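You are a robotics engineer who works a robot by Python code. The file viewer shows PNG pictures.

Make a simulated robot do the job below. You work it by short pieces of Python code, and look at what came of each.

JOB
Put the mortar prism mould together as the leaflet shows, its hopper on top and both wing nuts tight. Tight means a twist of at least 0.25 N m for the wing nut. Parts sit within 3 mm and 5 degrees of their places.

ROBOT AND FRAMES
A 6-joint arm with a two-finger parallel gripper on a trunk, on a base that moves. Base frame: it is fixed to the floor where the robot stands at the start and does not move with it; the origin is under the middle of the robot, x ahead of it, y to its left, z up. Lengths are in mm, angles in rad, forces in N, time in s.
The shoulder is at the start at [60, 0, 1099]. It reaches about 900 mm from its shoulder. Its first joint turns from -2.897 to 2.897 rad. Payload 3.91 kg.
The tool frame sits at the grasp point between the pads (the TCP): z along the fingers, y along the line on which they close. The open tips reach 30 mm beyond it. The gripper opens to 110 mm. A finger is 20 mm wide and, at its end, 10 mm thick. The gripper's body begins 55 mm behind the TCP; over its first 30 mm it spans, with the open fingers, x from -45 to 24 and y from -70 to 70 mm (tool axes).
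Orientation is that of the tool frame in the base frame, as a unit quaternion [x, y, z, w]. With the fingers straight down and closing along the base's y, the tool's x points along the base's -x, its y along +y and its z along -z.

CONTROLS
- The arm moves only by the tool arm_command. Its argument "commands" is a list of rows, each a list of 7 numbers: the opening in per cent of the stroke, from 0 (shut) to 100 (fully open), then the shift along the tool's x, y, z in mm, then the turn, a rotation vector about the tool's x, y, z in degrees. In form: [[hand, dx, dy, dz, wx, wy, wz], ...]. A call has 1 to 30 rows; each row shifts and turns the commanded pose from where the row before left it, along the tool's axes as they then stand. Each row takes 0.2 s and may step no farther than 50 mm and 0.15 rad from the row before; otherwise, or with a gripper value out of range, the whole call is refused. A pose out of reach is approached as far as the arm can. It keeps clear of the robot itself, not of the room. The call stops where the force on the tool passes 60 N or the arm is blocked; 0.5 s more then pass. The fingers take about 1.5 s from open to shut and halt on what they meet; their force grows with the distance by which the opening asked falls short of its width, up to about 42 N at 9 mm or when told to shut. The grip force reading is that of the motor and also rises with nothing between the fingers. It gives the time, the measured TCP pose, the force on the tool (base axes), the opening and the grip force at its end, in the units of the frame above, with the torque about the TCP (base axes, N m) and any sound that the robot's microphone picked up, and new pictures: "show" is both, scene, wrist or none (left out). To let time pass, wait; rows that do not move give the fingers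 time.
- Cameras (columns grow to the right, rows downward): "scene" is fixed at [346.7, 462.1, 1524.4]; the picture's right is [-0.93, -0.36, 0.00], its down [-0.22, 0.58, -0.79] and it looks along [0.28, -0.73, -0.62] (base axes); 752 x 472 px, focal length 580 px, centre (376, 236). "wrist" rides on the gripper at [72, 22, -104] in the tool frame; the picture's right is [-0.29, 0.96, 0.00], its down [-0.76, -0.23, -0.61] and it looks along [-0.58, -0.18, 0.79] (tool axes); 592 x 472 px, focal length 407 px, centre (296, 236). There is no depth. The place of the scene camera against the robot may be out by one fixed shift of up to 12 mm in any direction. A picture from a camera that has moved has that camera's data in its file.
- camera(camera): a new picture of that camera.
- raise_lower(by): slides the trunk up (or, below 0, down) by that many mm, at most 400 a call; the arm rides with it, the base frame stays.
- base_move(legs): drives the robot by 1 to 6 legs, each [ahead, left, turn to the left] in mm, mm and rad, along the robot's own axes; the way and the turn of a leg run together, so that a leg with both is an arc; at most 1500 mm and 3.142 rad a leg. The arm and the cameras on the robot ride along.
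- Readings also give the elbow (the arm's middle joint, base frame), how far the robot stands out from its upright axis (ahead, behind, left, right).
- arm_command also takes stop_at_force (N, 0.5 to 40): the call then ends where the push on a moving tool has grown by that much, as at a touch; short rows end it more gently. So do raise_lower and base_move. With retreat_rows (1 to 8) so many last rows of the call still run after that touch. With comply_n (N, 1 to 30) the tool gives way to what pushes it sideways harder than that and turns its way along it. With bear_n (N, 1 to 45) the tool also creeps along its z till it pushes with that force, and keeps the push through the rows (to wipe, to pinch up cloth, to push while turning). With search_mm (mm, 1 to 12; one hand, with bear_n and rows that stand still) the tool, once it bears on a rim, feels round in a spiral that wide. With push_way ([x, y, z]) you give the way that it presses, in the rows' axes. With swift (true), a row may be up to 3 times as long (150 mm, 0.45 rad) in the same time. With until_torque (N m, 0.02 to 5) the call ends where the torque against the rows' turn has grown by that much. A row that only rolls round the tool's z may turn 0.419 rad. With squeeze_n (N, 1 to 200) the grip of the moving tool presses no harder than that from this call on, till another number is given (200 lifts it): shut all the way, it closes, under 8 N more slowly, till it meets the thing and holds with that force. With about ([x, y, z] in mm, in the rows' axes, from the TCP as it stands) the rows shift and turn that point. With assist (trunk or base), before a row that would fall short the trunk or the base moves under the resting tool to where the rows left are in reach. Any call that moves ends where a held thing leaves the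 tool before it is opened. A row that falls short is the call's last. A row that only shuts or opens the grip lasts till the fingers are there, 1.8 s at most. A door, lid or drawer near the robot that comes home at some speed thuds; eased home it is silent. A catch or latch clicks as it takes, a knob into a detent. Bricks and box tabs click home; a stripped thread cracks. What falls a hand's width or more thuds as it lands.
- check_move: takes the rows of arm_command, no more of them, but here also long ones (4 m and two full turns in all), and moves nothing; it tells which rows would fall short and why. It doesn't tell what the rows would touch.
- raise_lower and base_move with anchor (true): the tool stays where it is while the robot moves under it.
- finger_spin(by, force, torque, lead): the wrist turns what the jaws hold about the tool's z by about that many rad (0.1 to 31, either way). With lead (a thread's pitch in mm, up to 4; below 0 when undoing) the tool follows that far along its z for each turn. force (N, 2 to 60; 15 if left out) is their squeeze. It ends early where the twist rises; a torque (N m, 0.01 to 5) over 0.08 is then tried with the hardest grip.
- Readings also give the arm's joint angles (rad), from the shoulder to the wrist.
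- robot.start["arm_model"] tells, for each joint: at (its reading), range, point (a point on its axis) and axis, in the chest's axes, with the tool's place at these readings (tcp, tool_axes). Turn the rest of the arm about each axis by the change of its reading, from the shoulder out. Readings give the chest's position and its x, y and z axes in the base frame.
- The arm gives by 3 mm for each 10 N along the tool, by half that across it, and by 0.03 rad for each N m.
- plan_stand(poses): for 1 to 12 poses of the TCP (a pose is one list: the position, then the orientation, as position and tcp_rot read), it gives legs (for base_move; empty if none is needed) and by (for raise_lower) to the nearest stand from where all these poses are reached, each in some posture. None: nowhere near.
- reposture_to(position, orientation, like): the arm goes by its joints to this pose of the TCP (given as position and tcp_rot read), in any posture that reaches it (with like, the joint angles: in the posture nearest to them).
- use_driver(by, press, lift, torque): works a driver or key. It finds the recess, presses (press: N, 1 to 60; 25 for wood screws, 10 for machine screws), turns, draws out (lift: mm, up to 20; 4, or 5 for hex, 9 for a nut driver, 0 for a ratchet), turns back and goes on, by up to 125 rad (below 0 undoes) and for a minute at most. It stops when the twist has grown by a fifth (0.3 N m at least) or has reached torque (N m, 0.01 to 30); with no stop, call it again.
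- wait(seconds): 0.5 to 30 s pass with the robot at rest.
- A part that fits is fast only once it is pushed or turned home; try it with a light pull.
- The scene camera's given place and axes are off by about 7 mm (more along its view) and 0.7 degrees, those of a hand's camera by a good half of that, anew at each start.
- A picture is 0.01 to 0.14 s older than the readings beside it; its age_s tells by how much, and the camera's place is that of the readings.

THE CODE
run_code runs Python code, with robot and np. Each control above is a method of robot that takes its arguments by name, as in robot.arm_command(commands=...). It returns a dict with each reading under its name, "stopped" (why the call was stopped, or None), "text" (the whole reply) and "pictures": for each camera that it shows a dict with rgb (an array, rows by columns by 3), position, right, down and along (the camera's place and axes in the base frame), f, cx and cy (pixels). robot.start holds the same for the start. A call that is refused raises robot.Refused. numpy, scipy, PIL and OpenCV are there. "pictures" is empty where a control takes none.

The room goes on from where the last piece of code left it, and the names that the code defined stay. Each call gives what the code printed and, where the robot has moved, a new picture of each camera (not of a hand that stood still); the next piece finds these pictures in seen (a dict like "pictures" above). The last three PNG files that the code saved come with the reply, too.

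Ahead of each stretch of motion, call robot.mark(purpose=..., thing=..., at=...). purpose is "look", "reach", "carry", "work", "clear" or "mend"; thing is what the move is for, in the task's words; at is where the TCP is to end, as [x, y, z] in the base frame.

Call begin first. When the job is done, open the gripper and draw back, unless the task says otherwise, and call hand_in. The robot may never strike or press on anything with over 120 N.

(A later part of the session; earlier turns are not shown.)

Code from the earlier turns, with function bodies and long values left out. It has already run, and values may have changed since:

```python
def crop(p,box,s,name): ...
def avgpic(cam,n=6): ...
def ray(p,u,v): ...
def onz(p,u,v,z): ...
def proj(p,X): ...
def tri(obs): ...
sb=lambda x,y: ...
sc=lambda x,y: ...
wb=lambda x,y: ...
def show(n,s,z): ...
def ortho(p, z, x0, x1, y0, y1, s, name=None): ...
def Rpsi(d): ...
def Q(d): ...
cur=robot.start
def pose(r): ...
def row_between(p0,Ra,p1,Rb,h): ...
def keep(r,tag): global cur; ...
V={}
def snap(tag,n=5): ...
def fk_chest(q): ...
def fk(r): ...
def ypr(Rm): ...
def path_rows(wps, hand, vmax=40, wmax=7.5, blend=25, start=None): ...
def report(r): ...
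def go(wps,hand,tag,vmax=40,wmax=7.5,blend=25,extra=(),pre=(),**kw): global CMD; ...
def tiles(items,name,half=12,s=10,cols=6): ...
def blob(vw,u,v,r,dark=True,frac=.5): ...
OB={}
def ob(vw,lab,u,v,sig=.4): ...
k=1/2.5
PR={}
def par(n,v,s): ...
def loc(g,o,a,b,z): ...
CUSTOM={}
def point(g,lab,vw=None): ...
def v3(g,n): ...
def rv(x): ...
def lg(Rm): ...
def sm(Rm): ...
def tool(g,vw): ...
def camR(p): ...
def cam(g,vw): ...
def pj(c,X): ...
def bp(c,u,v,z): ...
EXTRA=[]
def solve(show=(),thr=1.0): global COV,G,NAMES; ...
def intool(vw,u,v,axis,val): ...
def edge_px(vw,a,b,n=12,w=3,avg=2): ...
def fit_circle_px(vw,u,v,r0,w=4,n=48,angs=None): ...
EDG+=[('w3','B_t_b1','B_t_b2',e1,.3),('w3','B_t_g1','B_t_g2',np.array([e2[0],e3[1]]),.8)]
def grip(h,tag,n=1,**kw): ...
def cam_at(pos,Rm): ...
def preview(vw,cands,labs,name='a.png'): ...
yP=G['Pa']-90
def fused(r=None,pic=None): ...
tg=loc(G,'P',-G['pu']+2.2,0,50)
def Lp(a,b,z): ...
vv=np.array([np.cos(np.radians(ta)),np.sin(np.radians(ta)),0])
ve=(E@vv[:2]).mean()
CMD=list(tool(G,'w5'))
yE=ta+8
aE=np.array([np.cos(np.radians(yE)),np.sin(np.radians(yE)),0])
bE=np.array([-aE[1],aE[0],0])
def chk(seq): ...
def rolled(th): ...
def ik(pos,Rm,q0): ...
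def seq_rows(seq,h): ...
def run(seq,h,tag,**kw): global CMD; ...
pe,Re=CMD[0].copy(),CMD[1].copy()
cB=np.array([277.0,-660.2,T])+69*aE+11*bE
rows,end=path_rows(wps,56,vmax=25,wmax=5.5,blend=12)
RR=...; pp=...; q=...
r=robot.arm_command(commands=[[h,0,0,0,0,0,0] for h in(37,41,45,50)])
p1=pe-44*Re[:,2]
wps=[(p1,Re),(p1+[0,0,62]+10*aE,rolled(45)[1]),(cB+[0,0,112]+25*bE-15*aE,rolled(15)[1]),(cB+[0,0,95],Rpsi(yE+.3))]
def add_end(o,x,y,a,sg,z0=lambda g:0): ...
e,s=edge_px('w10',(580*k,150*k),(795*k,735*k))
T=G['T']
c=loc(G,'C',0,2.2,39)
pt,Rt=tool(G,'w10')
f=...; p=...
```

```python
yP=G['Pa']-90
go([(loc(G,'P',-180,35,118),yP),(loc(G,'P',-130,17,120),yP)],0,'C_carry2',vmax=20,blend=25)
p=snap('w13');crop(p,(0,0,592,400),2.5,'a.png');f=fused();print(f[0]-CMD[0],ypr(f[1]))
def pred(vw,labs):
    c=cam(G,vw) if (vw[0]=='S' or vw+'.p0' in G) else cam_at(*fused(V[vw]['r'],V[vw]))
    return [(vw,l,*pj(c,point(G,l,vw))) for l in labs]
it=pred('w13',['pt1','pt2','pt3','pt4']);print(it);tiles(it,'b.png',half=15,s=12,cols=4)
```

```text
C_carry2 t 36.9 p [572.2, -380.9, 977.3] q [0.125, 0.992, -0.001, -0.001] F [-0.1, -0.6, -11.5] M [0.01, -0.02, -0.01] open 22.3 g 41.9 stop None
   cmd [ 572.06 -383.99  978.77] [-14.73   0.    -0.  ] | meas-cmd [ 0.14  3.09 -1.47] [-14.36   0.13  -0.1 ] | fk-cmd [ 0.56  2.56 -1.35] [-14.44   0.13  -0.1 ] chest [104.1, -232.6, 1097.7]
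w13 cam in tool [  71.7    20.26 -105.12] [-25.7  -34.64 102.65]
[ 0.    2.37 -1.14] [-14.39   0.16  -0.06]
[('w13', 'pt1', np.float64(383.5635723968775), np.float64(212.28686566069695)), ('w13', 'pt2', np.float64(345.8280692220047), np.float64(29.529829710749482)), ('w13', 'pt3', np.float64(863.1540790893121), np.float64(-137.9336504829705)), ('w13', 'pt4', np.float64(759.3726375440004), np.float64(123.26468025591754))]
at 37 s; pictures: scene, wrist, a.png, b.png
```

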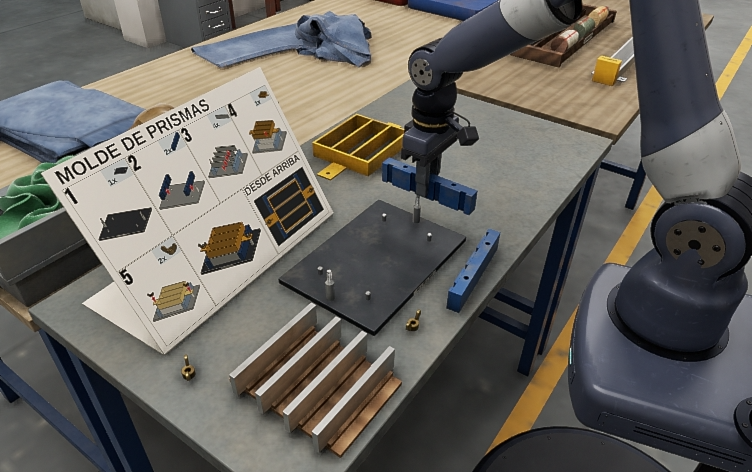

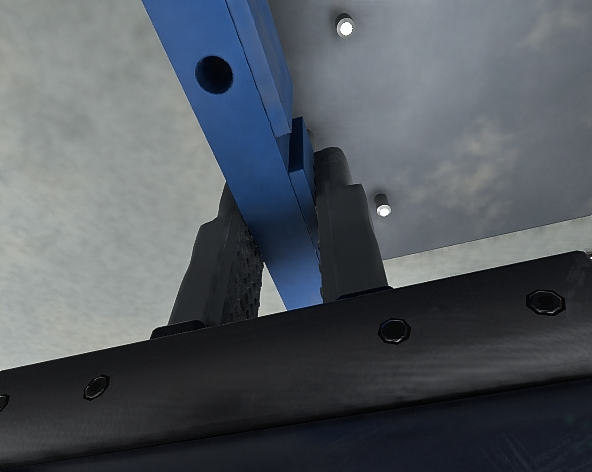

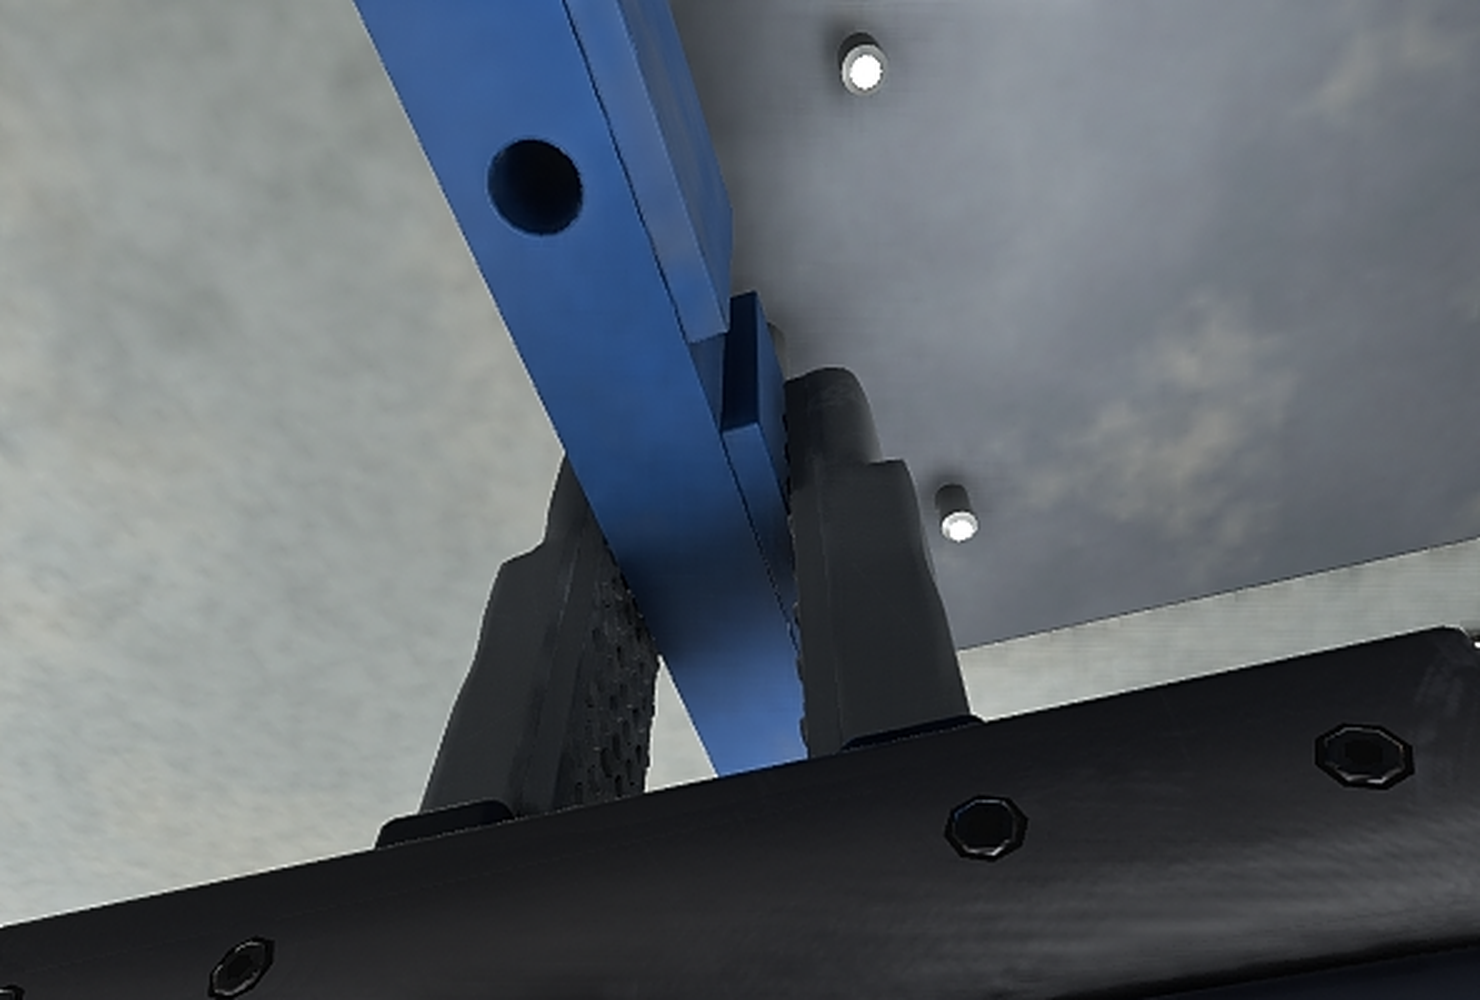

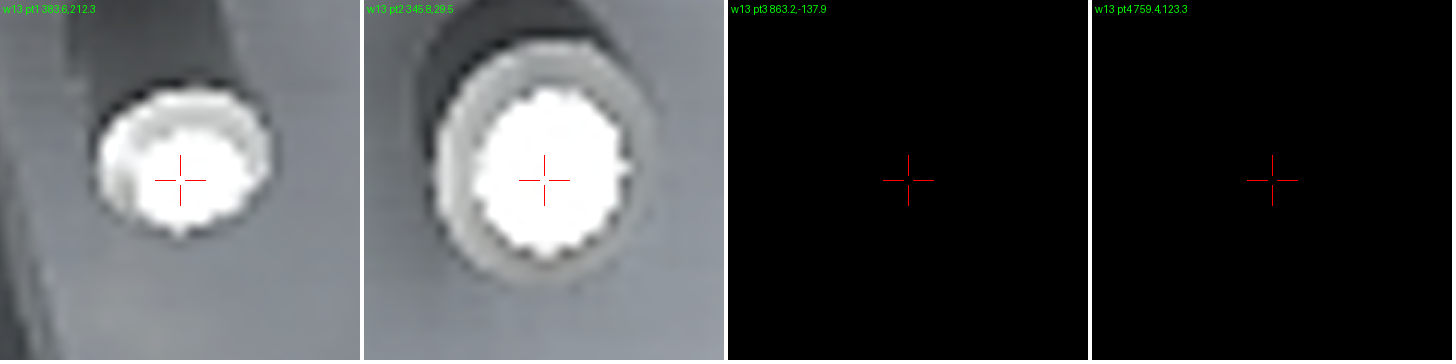

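```python
ob('w13','pt1',384.3,212.1,.4);ob('w13','pt2',346.4,28.9,.3)
ob('w11','C_h1',214.09,74.46,.3)
solve(show=('P','p','T','w13','w11.p'),thr=1.5);T=G['T'];yP=G['Pa']-90
def inhand_end(vw_table,vw,obj):
    pt,Rt=tool(G,vw_table);H=[Rt.T@(point(G,f'{obj}_h{i}')-pt) for i in(1,2)]
    b=blob(vw,*OB[(vw_table,obj+'_h1')][:2],32);el=fit_circle_px(vw,b[0],b[1],19,w=5)[0]
    h=intool(vw,*el[0],2,H[0][2]);print('holes on table',H,'now',h,el);return h,H
h,H=inhand_end('w11','w13','C')
e,s=edge_px('w13',(365*k,20*k),(555*k,425*k));print([intool('w13',*q,2,h[2]) for q in e],s)
e,s=edge_px('w13',(672*k,675*k),(712*k,760*k));print([intool('w13',*q,2,h[2]) for q in e],s)
mid=h+[-50,0,40]
pt,Rt=tool(G,'w13');off=pt-CMD[0];offR=Rt@CMD[1].T;print(off,lg(offR))
Rw=Rpsi(yP);want=loc(G,'P',-G['pu'],0,G['ptz']+4)-Rw@mid
robot.mark(purpose='carry',thing='first end plate',at=list(map(float,want-[0,0,19])))
go([(np.r_[(want-off)[:2],CMD[0][2]-2],offR.T@Rw),(want-off,offR.T@Rw)],0,'C_pre',vmax=16,blend=14)
p=snap('w14');f=fused();print(f[0]-want,ypr(f[1]),yP)
```

```text
chi2 137.1 dof 290
T=858.65±0.66, Px=621.52±0.43, Py=-262.39±0.59, Pa=75.31±0.13, pu=93.45±0.50, pz=24.45±0.45, ptz=25.47±0.53, w11.p0=-0.19±0.34, w11.p1=0.41±0.34, w11.p2=1.14±0.51, w13.p0=-0.06±0.29, w13.r0=0.04±0.06, w13.p1=-0.91±0.35, w13.r1=0.03±0.06, w13.p2=0.20±0.39, w13.r2=-0.04±0.06
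holes on table [array([51.22, -2.22, -1.67]), array([-48.81,  -2.67,  -1.45])] now [51.1  -2.24 -1.67] ((214.18138122558594, 74.95665740966797), (35.644962310791016, 40.604736328125), 136.5149383544922)
[array([ 68.49, -10.93,  -1.67]), array([ 26.96, -10.89,  -1.67])] 0.052630863283892194
[array([-12.02, -10.83,  -1.67]), array([-29.07, -10.8 ,  -1.67])] 0.04287864373529178
[ 0.07  2.18 -1.27] [-0.05  0.16  0.33]
C_pre t 38.5 p [599.1, -352.0, 928.0] q [0.129, 0.992, 0.002, 0.001] F [0.0, 0.7, -12.3] M [0.0, -0.07, 0.01] open 22.3 g 42.2 stop None
   cmd [ 599.39 -353.07  927.72] [-15.02  -0.16   0.05] | meas-cmd [-0.29  1.07  0.28] [-14.82  -0.14   0.21] | fk-cmd [ 1.2   1.23 -0.7 ] [-14.94  -0.28   0.09] chest [104.3, -232.5, 1097.7]
w14 cam in tool [  69.84   22.99 -104.01] [-25.88 -34.85 102.58]
[ 0.82 -0.88  1.23] [-14.86  -0.23   0.17] -14.688722540243873
at 39 s; pictures: scene, wrist
```

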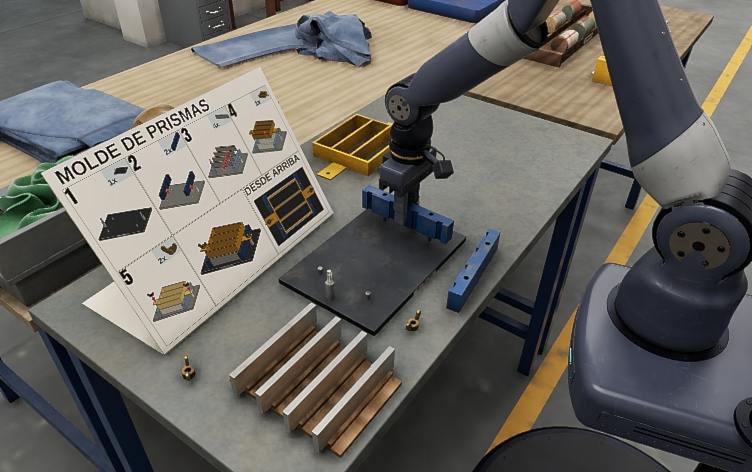

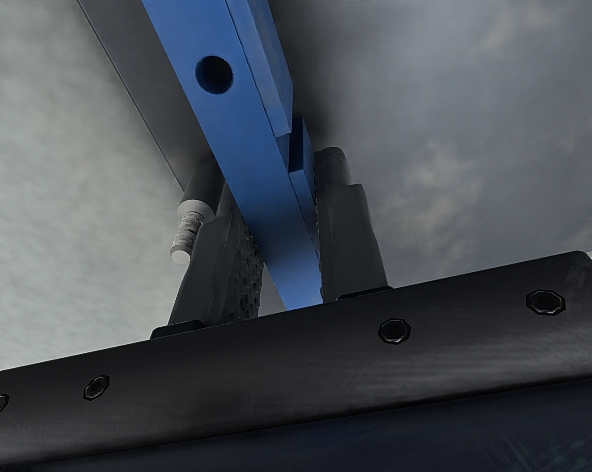

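```python
def held(name,vw,x): CUSTOM[name]=lambda g,_,vw=vw,x=np.array(x,float):(lambda t:t[0]+t[1]@x)(tool(g,vw))
V['S14']=avgpic('scene',6)
held('C14a','w14',h);held('C14b','w14',h+[-100,0,0])
f=fused()
for l,x in(('C14a',h),('C14b',h+[-100,0,0])):
    u,v=pj(cam(G,'S'),f[0]+f[1]@x);b=blob('S14',u,v,3.5);print(u,v,b);ob('S14',l,b[0],b[1],.35)
it=pred('w14',['st_1','sh_1']);print(it)
tiles(it+[(a,b,*OB[(a,b)][:2]) for a,b in OB if a=='S14'],'a.png',half=22,s=8,cols=4)
```

```text
430.9346235158511 213.96615148200345 (np.float64(431.1312458408945), np.float64(214.2258160279838), array([2.84, 4.6 ]))
384.6394465852217 194.32489994603833 (np.float64(384.8261610615882), np.float64(194.60110105475405), array([2.69, 4.25]))
[('w14', 'st_1', np.float64(180.5891216413801), np.float64(255.0497974153855)), ('w14', 'sh_1', np.float64(195.1576946534527), np.float64(213.61236993545947))]
at 39 s; pictures: a.png
```

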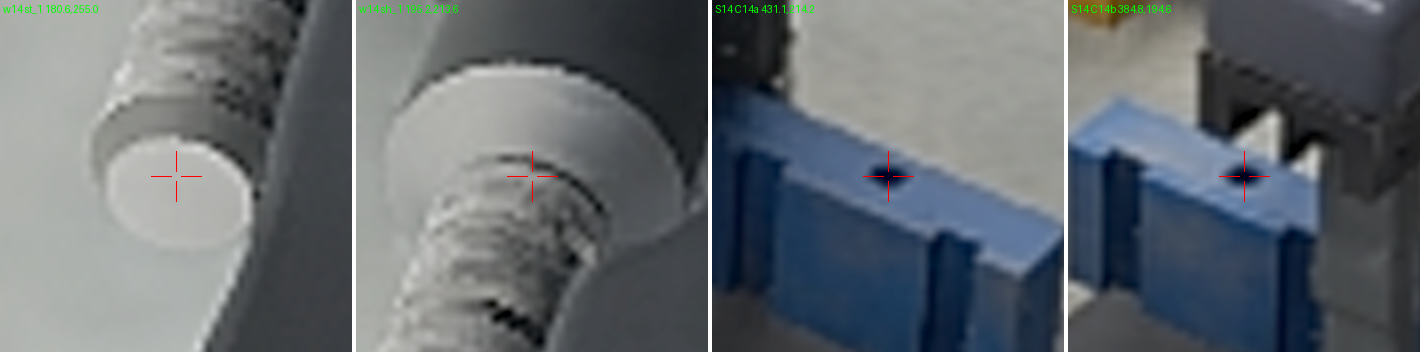

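```python
ob('w14','st_1',180.6+3/8,255.05+17/8,.4)
solve(show=('P','p','T','w14','s'),thr=1.5)
pt,Rt=tool(G,'w14');err=loc(G,'P',-G['pu'],0,G['ptz'])-(pt+Rt@mid);print(err,ypr(Rt),G['Pa']-90)
def down(dxy,dz,h,tag,step=2.5,first=1.5,dyaw=0,f=8,**kw):
    global CMD
    p0=CMD[0].copy();Rn=rv([0,0,dyaw])@CMD[1];n=int(np.ceil((dz-first)/step))
    seq=[(p0+[dxy[0],dxy[1],-z],Rn) for z in np.linspace(first,dz,n+1)]
    r=run(seq,h,tag,stop_at_force=f,**kw);fp=fused();print('   at',fp[0],ypr(fp[1]),'z-T',fp[0][2]-G['T'])
    if r['stopped']: CMD=list(fp)
    return r
if np.abs(err[:2]).max()<2:
    down(err[:2],-err[2]+15.5+1.5,0,'C_in',f=9)
    f=fused();print((f[0]+f[1]@mid)-loc(G,'P',-G['pu'],0,0))
```

```text
chi2 146.9 dof 308
se0=4.12±2.61, sr0=-0.49±0.12, se1=-0.44±2.66, sr1=0.16±0.14, se2=11.26±3.27, sr2=-0.77±0.12, sf=-0.0004±0.00, sk=-0.0005±0.01, T=858.79±0.52, Px=621.61±0.40, Py=-262.48±0.54, Pa=75.30±0.12, pu=93.43±0.48, pz=24.46±0.45, su=128.07±0.48, shz=45.99±0.52, stz=70.05±0.45, ptz=25.50±0.52, w14.p0=0.78±0.32, w14.r0=-0.05±0.06, w14.p1=0.26±0.37, w14.r1=-0.07±0.06, w14.p2=-0.52±0.39, w14.r2=-0.06±0.06
[-0.49  0.66 -4.85] [-14.87  -0.22   0.17] -14.701069411918695
C_in t 41.2 p [599.7, -353.1, 910.6] q [0.129, 0.992, 0.002, 0.001] F [0.3, 0.6, -10.2] M [-0.02, -0.11, 0.05] open 22.3 g 41.8 stop stopped in row 10: the force on the tool changed by as much as was asked; the commanded pose now lies on the row's line, as far along as the tool got
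   cmd [ 598.9  -352.41  905.87] [-15.02  -0.16   0.05] | meas-cmd [ 0.8  -0.69  4.73] [-14.82  -0.14   0.21] | fk-cmd [1.21 1.38 3.91] [-14.83  -0.17   0.11] chest [104.3, -232.7, 1098.2]
time: 41.2
position: [599.7, -353.1, 910.6]
tcp_rot: [0.129, 0.992, 0.002, 0.001]
ft_force: [0.3, 0.6, -10.2]
wrist_torque: [-0.02, -0.11, 0.05]
opening: 22.3
grasp_force: 41.8
joint angles: [0.269, 0.789, 0.0, 1.576, 0.005, 0.773, -0.012]
elbow: [391.1, -296.0, 1376.8]
joints allow a turn about the tool's z of: [2.967, -2.967]
trunk travel left (down, up): [-539.0, 51.0]
robot x, y, heading: [98.1, -235.4, -0.001]
stands out: [551.0, 296.0, 296.0, 296.0]
chest position: [104.3, -232.7, 1098.2]
chest axes: [[1.0, 0.0016, -0.0013], [-0.0016, 1.0, -0.0001], [0.0013, 0.0001, 1.0]]
stopped in row 10: the force on the tool changed by as much as was asked; the commanded pose now lies on the row's line, as far along as the tool got
   at [ 600.17 -352.1   909.88] [-14.84  -0.15   0.16] z-T 51.09181589829768
[ 0.74 -1.03 12.75]
at 41 s; pictures: scene, wrist
```

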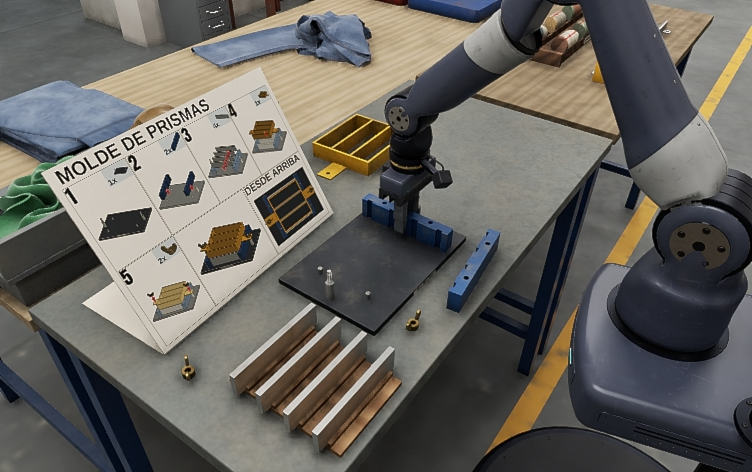

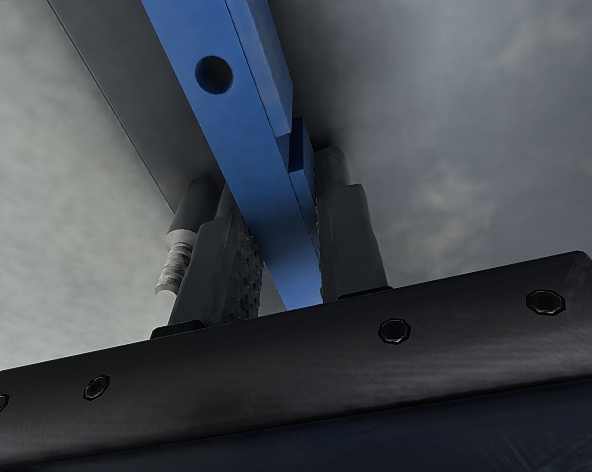

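```python
robot.mark(purpose='work',thing='first end plate',at=list(map(float,CMD[0])))
z0=fused()[0][2]
run([(CMD[0]-[0,0,z],CMD[1]) for z in(1.5,3,3,3)],0,'C_press');print(cur.get('mean force'),fused()[0]-[0,0,G['T']])
if cur['mean force'][2]>-6:
    robot.mark(purpose='clear',thing='first end plate',at=list(map(float,CMD[0]+[0,0,60])))
    grip(27,'C_open')
    cA=loc(G,'A',0,-2.2,39)
    robot.mark(purpose='reach',thing='second end plate',at=list(map(float,cA)))
    go([(CMD[0]+[0,0,72],CMD[1]),(cA+[0,0,68],G['Aa'])],lambda f:27 if f<.25 else 40,'A_high',vmax=28,blend=22)
    p=snap('w15');crop(p,(0,0,592,400),2.5,'a.png');f=fused();print(f[0]-CMD[0],ypr(f[1]))
    V['S15']=avgpic('scene',6);crop(V['S15'],(270,170,500,340),6,'b.png')
```

```text
C_press t 42.1 p [599.7, -353.1, 910.5] q [0.129, 0.992, 0.001, 0.001] F [-0.9, 2.1, -3.0] M [-0.18, -0.57, 0.03] open 22.3 g 42.5 stop None
   cmd [ 600.17 -352.1   906.88] [-14.84  -0.15   0.16] | meas-cmd [-0.47 -1.    3.62] [-14.82  -0.13   0.1 ] | fk-cmd [-0.03  0.73  2.83] [-14.92  -0.18   0.03] chest [103.8, -232.6, 1098.4]
[-1.1, 1.6, -2.34] [ 600.17 -352.18   50.99]
C_open t 43.1 p [601.1, -352.4, 910.5] q [0.128, 0.992, 0.002, 0.001] F [0.7, 0.0, 0.4] M [-0.02, 0.02, 0.01] open 30.0 g 0.1 stop None
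   cmd [ 600.17 -352.1   906.88] [-14.84  -0.15   0.16] | meas-cmd [ 0.93 -0.3   3.62] [-14.7   -0.14   0.21] | fk-cmd [-0.94  0.2   5.32] [-14.95  -0.31   0.08] chest [102.7, -232.4, 1100.0]
A_high t 47.0 p [451.9, -285.1, 966.2] q [-0.657, 0.753, -0.001, 0.002] F [0.5, -0.6, -0.2] M [0.03, -0.02, 0.01] open 44.4 g 0.0 stop None
   cmd [ 452.3  -286.34  965.79] [82.57  0.   -0.  ] | meas-cmd [-0.4   1.24  0.41] [82.21 -0.25  0.06] | fk-cmd [-1.31  1.51  1.54] [82.2  -0.29 -0.1 ] chest [102.3, -232.2, 1099.9]
w15 cam in tool [  71.93   21.3  -103.91] [-25.66 -34.69 102.57]
[-0.35  1.06  0.38] [82.22 -0.26 -0.03]
at 47 s; pictures: scene, wrist, a.png, b.png
```

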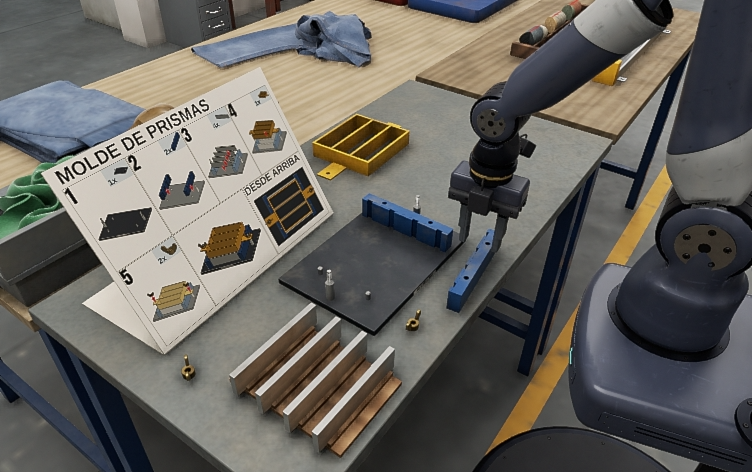

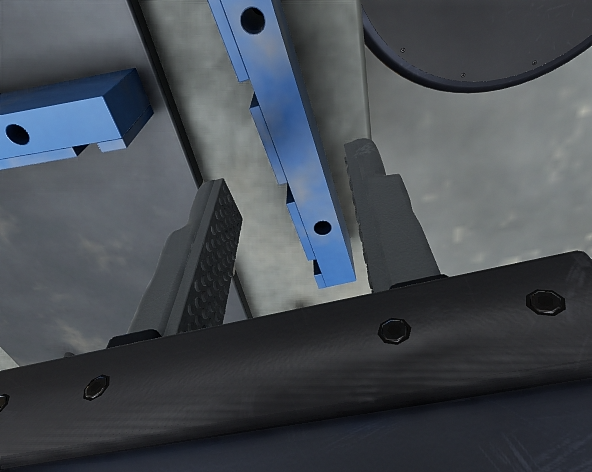

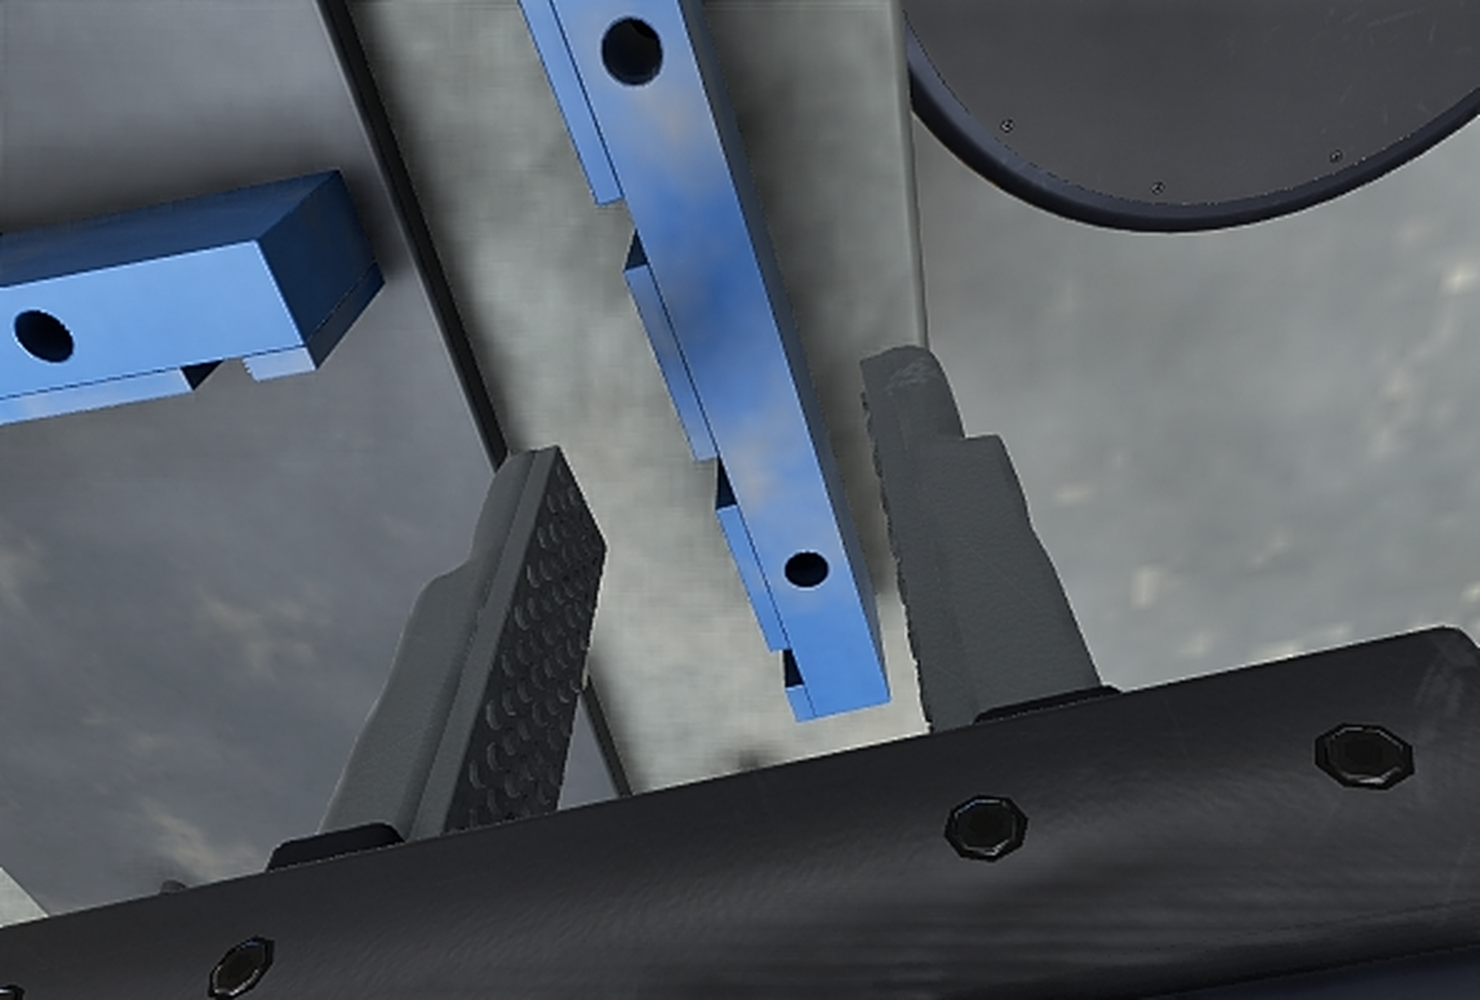

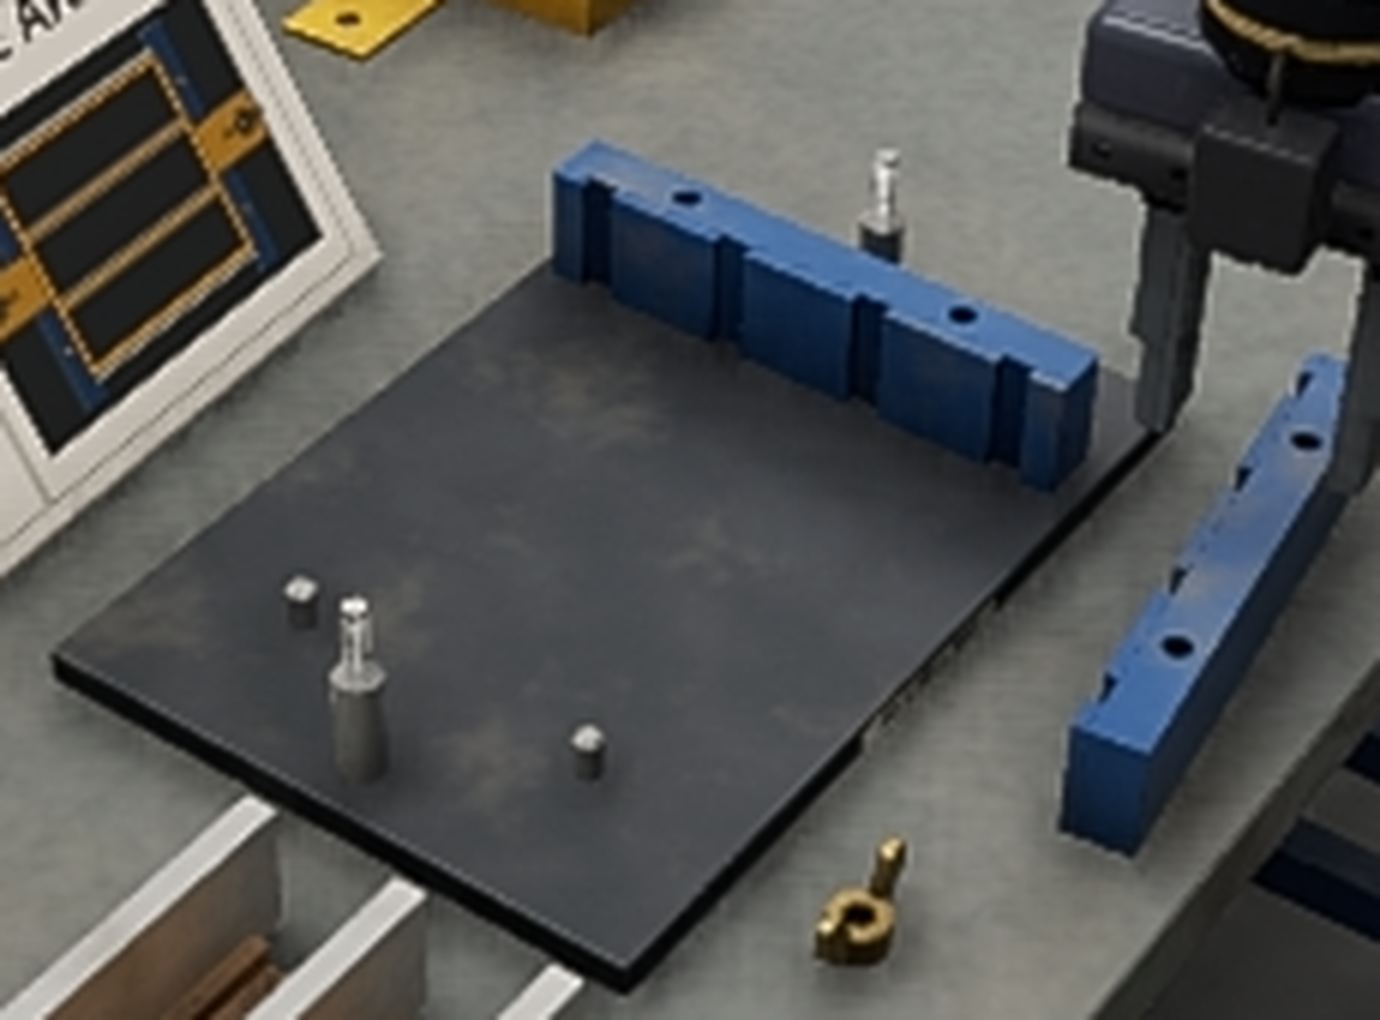

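```python
par('bz',12,1)
add_end('D',*loc(G,'P',-G['pu'],0,0)[:2],yP,1,lambda g:g['bz'])
EXTRA.append(lambda g:np.r_[(point(g,'D_h1')-point(g,'pt2'))[:2],(point(g,'D_h2')-point(g,'pt1'))[:2]]/.45)
def hole(vw,l,u,v,r0,sig=.3):
    b=blob(vw,u,v,r0*1.6);el,_=fit_circle_px(vw,b[0],b[1],r0,w=max(2.5,r0*.25));ob(vw,l,*el[0],sig);print(vw,l,np.array(b[:2]),np.array(el[0]),np.array(el[1]))
for l,u,v,r0 in(('A_h1',632,51,13),('A_h2',806,569,8),('D_h1',44,336,11)): hole('w15',l,u*k,v*k,r0)
for l,u,v in(('A_t_b2',890,700),('A_t_g2',797,723),('D_t_b1',258,239),('D_t_g1',315,370),('D_b_b1',339,169),('D_b_g1',385,281),('f_L_p',557,445),('f_L_m',607,548),('f_R_p',860,360)): ob('w15',l,u*k,v*k,.5)
for l,u,v in(('D_h1',962,314),('D_h2',686,197)):
    b=blob('S15',270+u/6,170+v/6,3.5);ob('S15',l,b[0],b[1],.3)
solve(show=('P','p','T','w15','A','D','bz','he','hr'),thr=1.5);T=G['T'];yP=G['Pa']-90
cA=loc(G,'A',0,-2.2,39);pt,Rt=tool(G,'w15');off=pt-CMD[0];offR=Rt@CMD[1].T;print(off,lg(offR))
go([(cA-off*.7+[0,0,.7],G['Aa']+.25)],34,'A_down',vmax=20)
p=snap('w16');f=fused();print(f[0]-cA,ypr(f[1]))
if abs((f[0]-cA)@f[1][:,1])<2.5:
    grip(0,'A_grip',n=2);p=snap('w17')
    preview('w17',[(loc(G,'P',91-a,b,z),yP+dy) for a,b,z,dy in((40,25,105,0),(40,35,105,10),(30,30,105,0),(50,50,105,20))],['pt3','pt4','st_2'])
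```

```text
w15 A_h1 [252.88  20.73] [252.87  20.89] [24.24 27.47]
w15 A_h2 [322.64 227.9 ] [322.67 227.91] [14.01 17.48]
w15 D_h1 [ 17.64 134.58] [ 17.59 134.59] [17.04 26.49]
chi2 168.9 dof 352
he0=0.68±0.35, hr0=0.17±0.07, he1=3.44±0.29, hr1=-0.33±0.07, he2=1.80±0.54, hr2=0.03±0.06, T=858.96±0.50, Ax=450.60±0.32, Ay=-285.74±0.30, Aa=82.40±0.10, Px=621.81±0.37, Py=-262.54±0.51, Pa=75.27±0.12, pu=93.40±0.45, pz=24.61±0.43, ptz=25.43±0.50, bz=12.15±0.37, Dx=598.16±0.34, Dy=-353.04±0.33, Da=-14.74±0.18, w15.p0=-0.47±0.31, w15.r0=-0.11±0.06, w15.p1=-0.32±0.29, w15.r1=0.02±0.06, w15.p2=-0.49±0.31, w15.r2=0.03±0.06
[-0.87  0.92 -0.08] [-0.04 -0.23 -0.33]
A_down t 49.0 p [451.9, -284.8, 897.8] q [-0.657, 0.753, -0.001, 0.001] F [0.6, -0.6, 0.0] M [0.0, 0.03, -0.03] open 37.1 g 0.1 stop None
   cmd [ 453.39 -286.68  898.71] [82.65  0.   -0.  ] | meas-cmd [-1.49  1.88 -0.91] [82.21 -0.16 -0.01] | fk-cmd [-2.81  2.01 -0.4 ] [82.25 -0.16 -0.13] chest [102.4, -232.2, 1099.9]
w16 cam in tool [  72.68   21.35 -103.87] [-25.77 -34.67 102.51]
[-1.04  0.8  -0.29] [82.25 -0.14 -0.07]
A_grip t 50.1 p [452.3, -284.5, 897.5] q [-0.661, 0.75, -0.001, 0.0] F [0.8, -0.8, 0.5] M [-0.18, 0.07, -0.13] open 22.1 g 41.7 stop None
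   cmd [ 453.39 -286.68  898.71] [82.65  0.   -0.  ] | meas-cmd [-1.09  2.18 -1.21] [82.78 -0.08 -0.09] | fk-cmd [-2.14  1.83 -0.41] [82.64 -0.03 -0.13] chest [102.6, -232.2, 1099.9]
w17 cam in tool [  73.43   20.6  -103.33] [-25.73 -34.78 102.69]
at 50 s; pictures: scene, wrist, a.png
```

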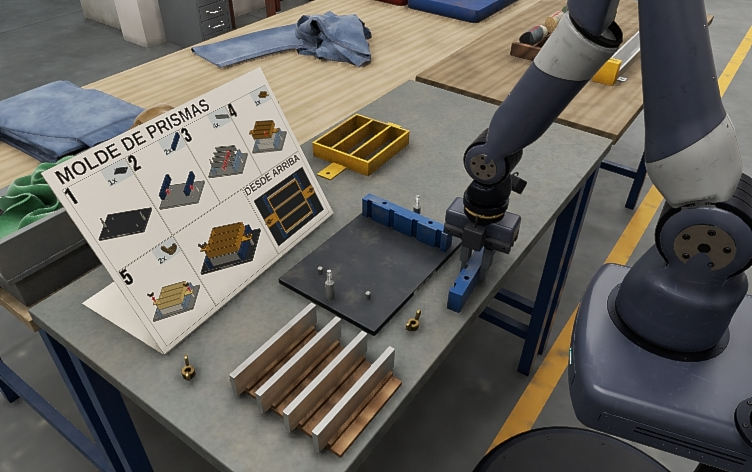

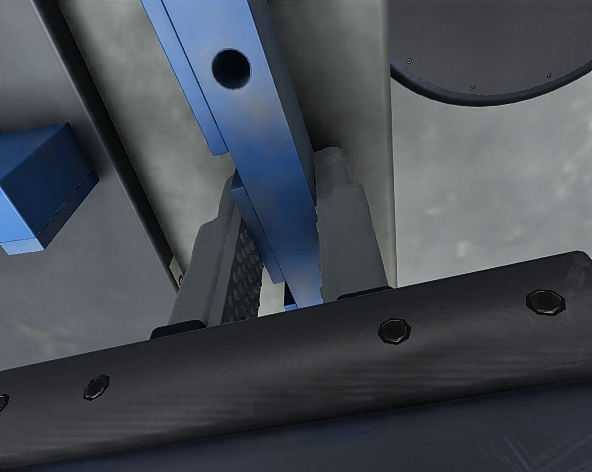

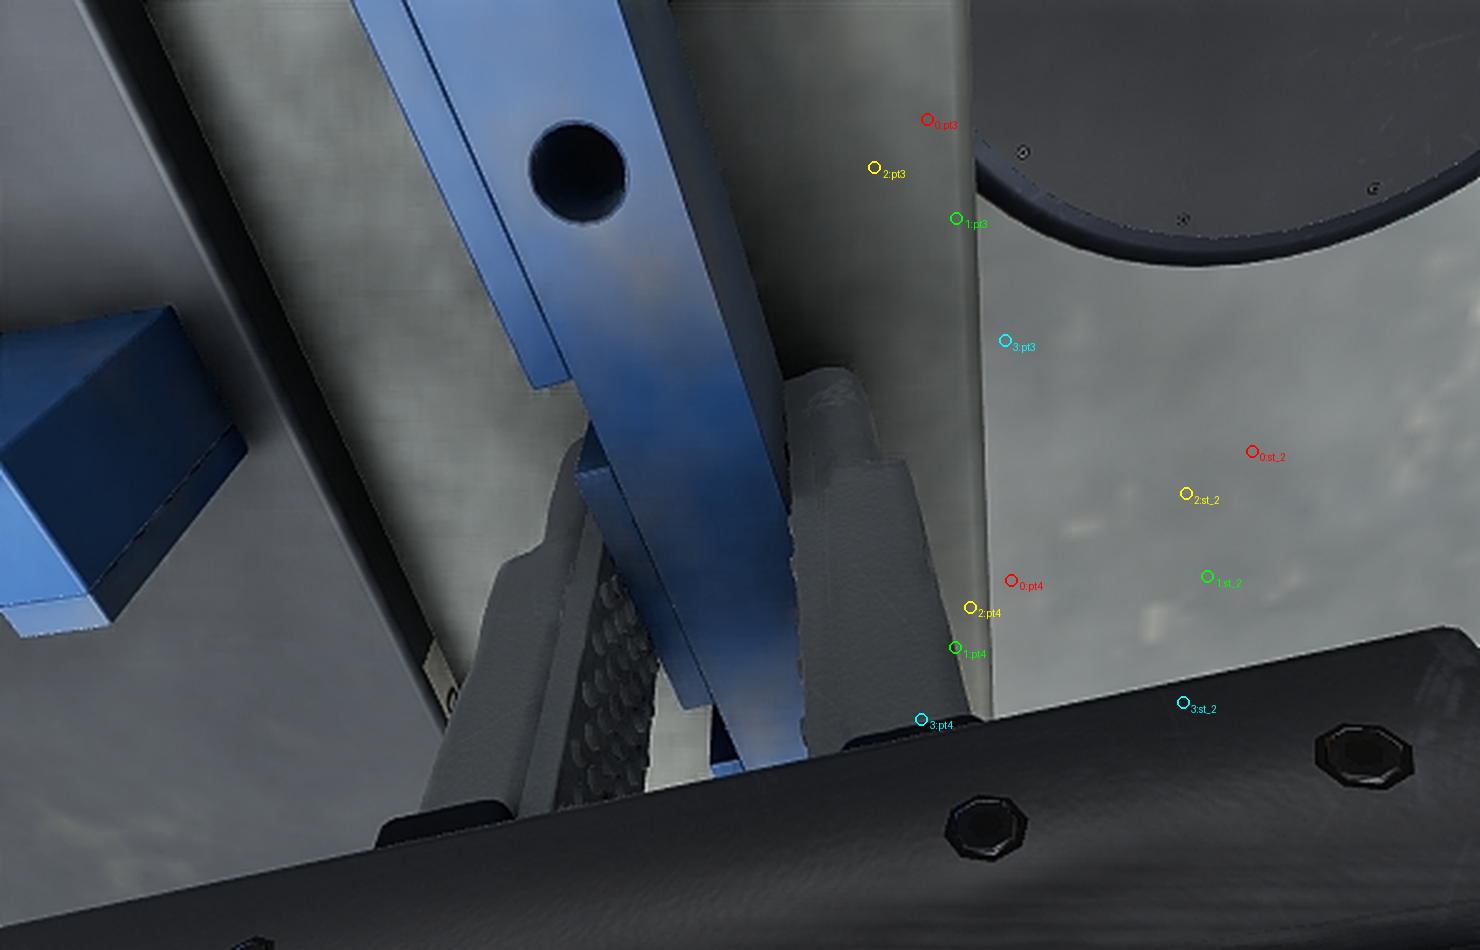

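```python
hole('w16','A_h1',231,69,20)
tg=loc(G,'P',G['pu']-2.2,0,51)
robot.mark(purpose='carry',thing='second end plate',at=list(map(float,tg)))
go([(CMD[0]+[0,0,38],CMD[1]),(loc(G,'P',91-44,12,79),yP)],0,'A_carry',vmax=18,wmax=6,blend=18)
p=snap('w18');crop(p,(0,0,592,400),2.5,'a.png');f=fused();print(f[0]-CMD[0],ypr(f[1]))
it=pred('w18',['pt3','pt4','st_2','sh_2']);print(it);tiles(it,'b.png',half=18,s=10,cols=4)
```

```text
w16 A_h1 [226.4   72.19] [226.36  72.45] [36.72 40.96]
A_carry t 54.6 p [621.6, -214.3, 937.0] q [0.128, 0.992, 0.001, 0.003] F [-0.7, 0.1, -11.3] M [-0.04, 0.0, -0.02] open 22.1 g 42.0 stop None
   cmd [ 622.16 -214.04  937.96] [-14.73   0.    -0.  ] | meas-cmd [-0.56 -0.26 -0.96] [-14.7   -0.36   0.07] | fk-cmd [-1.84  0.32 -0.54] [-14.68  -0.18  -0.04] chest [104.1, -231.7, 1099.3]
w18 cam in tool [  72.06   21.02 -103.55] [-25.77 -34.63 102.56]
[-1.1  -0.41 -1.24] [-14.68  -0.28   0.07]
[('w18', 'pt3', np.float64(388.65155801122097), np.float64(25.647447555377)), ('w18', 'pt4', np.float64(421.8452052618654), np.float64(243.68198042954737)), ('w18', 'st_2', np.float64(550.5583067464543), np.float64(187.37461191653307)), ('w18', 'sh_2', np.float64(517.4466227278497), np.float64(153.03848438477522))]
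at 55 s; pictures: scene, wrist, a.png, b.png
```

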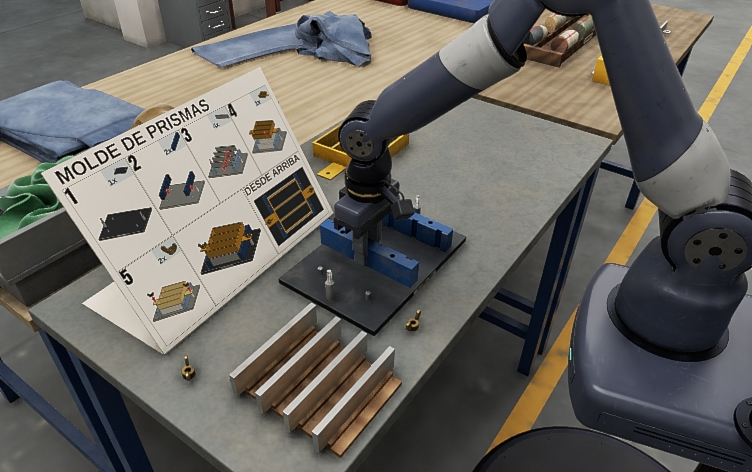

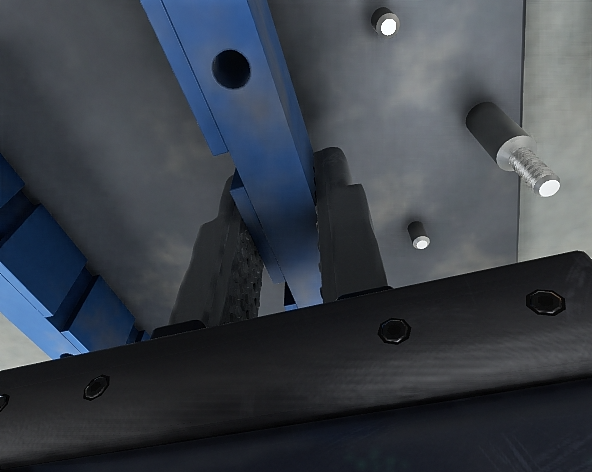

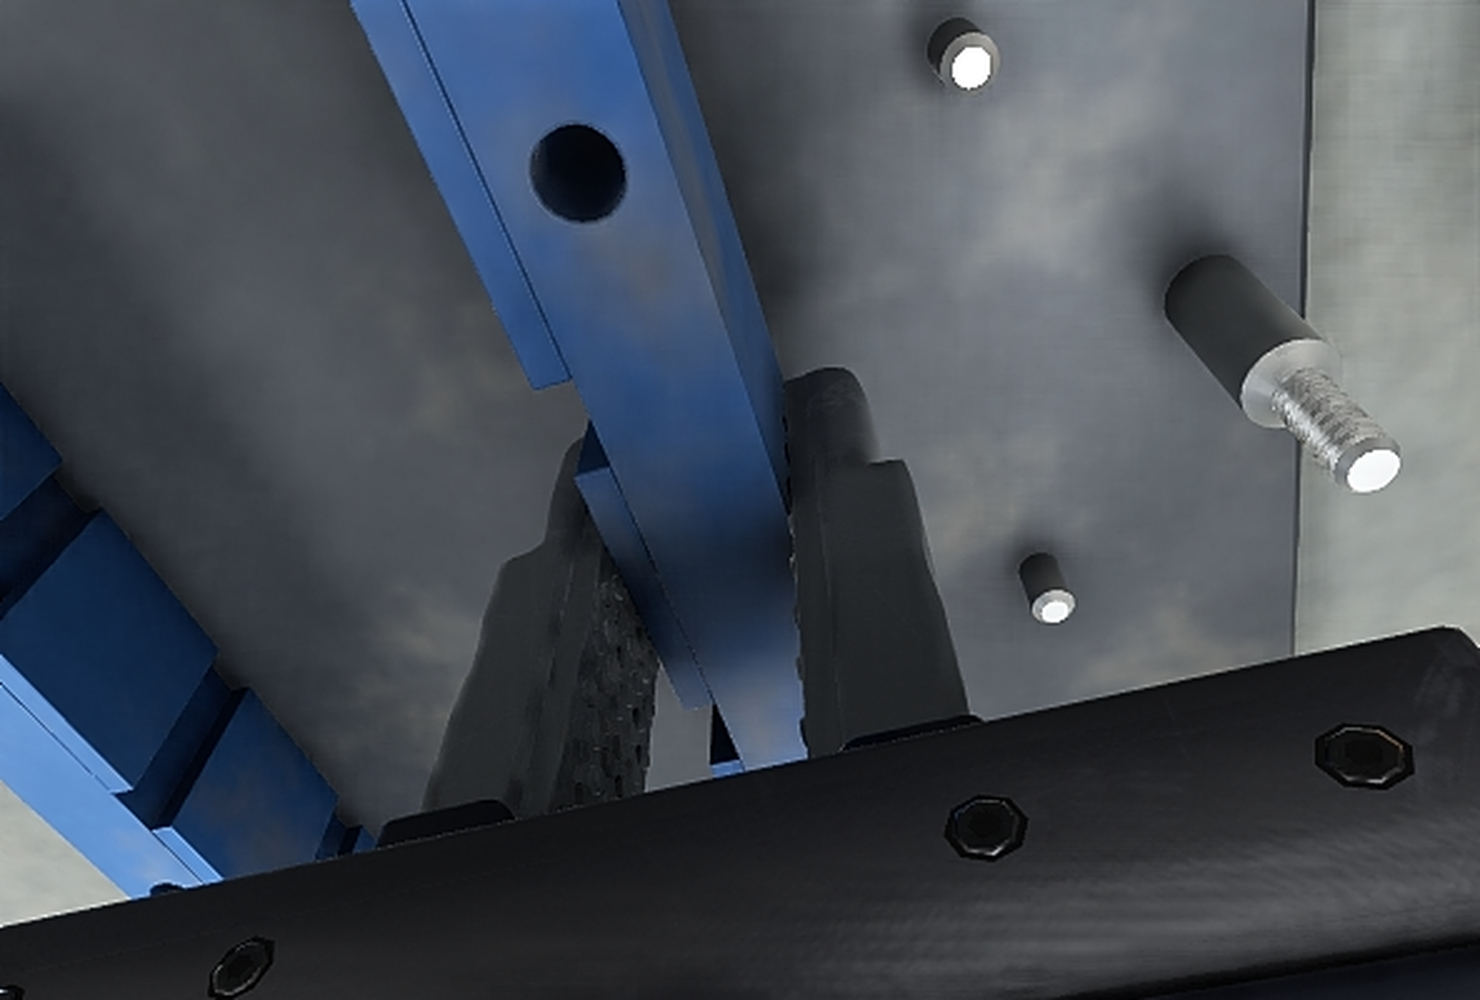

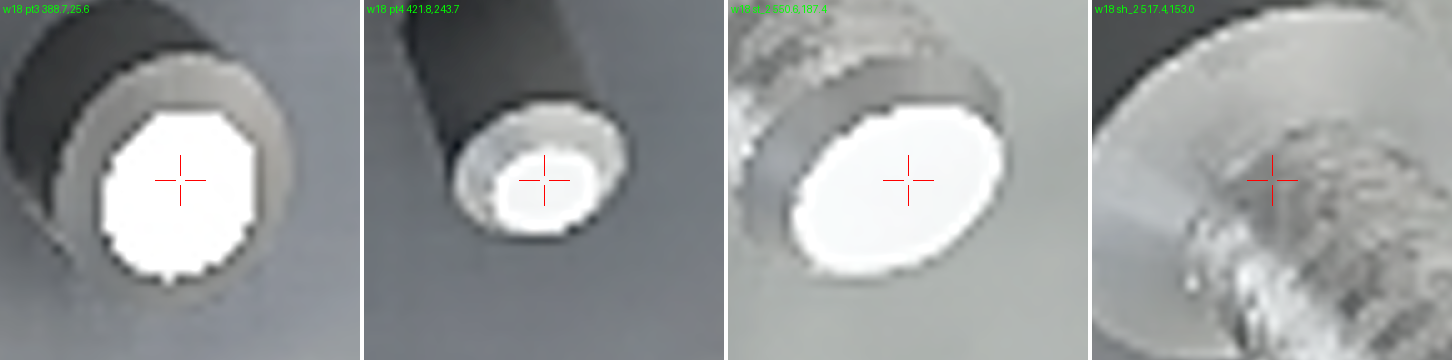

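```python
ob('w18','pt3',388.55,26.9,.3);ob('w18','pt4',422.0,244.5,.3);ob('w18','st_2',549.3,188.3,.3)
solve(show=('P','p','T','w18','su','st'),thr=1.5);T=G['T'];yP=G['Pa']-90
h,H=inhand_end('w16','w18','A')
e,s=edge_px('w18',(410*k,10*k),(565*k,365*k));print([intool('w18',*q,2,h[2]) for q in e],s)
e,s=edge_px('w18',(630*k,15*k),(780*k,490*k),w=4);print([intool('w18',*q,2,h[2]) for q in e],s)
mid=h+[-50,0,40]
pt,Rt=tool(G,'w18');off=pt-CMD[0];offR=Rt@CMD[1].T;print(off,lg(offR))
Rw=Rpsi(yP);want=loc(G,'P',G['pu'],0,G['ptz']+4)-Rw@mid
go([(want-off+[0,0,5],offR.T@Rw),(want-off,offR.T@Rw)],0,'A_pre',vmax=14,blend=14)
p=snap('w19');f=fused();print(f[0]-want,ypr(f[1]),yP)
V['S19']=avgpic('scene',6)
held('A19a','w19',h);held('A19b','w19',h+[-100,0,0])
for l,x in(('A19a',h),('A19b',h+[-100,0,0])):
    u,v=pj(cam(G,'S'),f[0]+f[1]@x);b=blob('S19',u,v,4);print(u,v,b);ob('S19',l,b[0],b[1],.35)
it=pred('w19',['st_2']);print(it)
tiles(it+[(a,b,*OB[(a,b)][:2]) for a,b in OB if a=='S19'],'a.png',half=18,s=10,cols=4)
```

```text
chi2 183.8 dof 384
T=858.99±0.49, Px=621.89±0.28, Py=-262.64±0.26, Pa=75.26±0.08, pu=93.44±0.23, pz=24.63±0.42, su=127.88±0.24, stz=69.78±0.38, ptz=25.62±0.39, w18.p0=-0.71±0.31, w18.r0=-0.00±0.06, w18.p1=-0.03±0.40, w18.r1=0.09±0.06, w18.p2=-0.25±0.32, w18.r2=0.02±0.06
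holes on table [array([50.72,  0.69, -1.2 ]), array([-49.26,   0.91,  -1.27])] now [51.    2.08 -1.2 ] ((231.3006591796875, 69.53117370605469), (36.754249572753906, 40.87076187133789), 139.28439331054688)
[array([68.03, -7.08, -1.2 ]), array([33.24, -6.5 , -1.2 ])] 0.30392556374763724
[array([62.05, 10.86, -1.2 ]), array([11.35, 10.79, -1.2 ])] 0.08671461825681395
[-1.27 -0.3  -1.2 ] [ 0.07 -0.27  0.05]
A_pre t 56.9 p [646.5, -173.4, 928.3] q [0.128, 0.992, -0.002, -0.002] F [-0.3, -0.5, -12.0] M [-0.03, 0.02, 0.02] open 22.1 g 41.7 stop None
   cmd [ 647.37 -174.25  928.6 ] [-14.79   0.27  -0.07] | meas-cmd [-0.87  0.85 -0.3 ] [-14.7    0.26  -0.2 ] | fk-cmd [-0.65  1.6   1.05] [-14.69   0.21  -0.22] chest [104.1, -231.5, 1099.3]
w19 cam in tool [  71.75   22.15 -105.65] [-25.78 -34.8  102.5 ]
[0.49 1.46 1.73] [-14.68   0.24  -0.22] -14.742756453317241
367.4713592989172 271.70351080660936 (np.float64(367.5417805144653), np.float64(271.55010095782796), array([3.22, 5.17]))
318.0302299158476 247.19660019516675 (np.float64(320.1525345952736), np.float64(245.5397171035679), array([6.99, 8.12]))
[('w19', 'st_2', np.float64(399.18645913947626), np.float64(201.58272462795514))]
at 57 s; pictures: scene, wrist, a.png
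```

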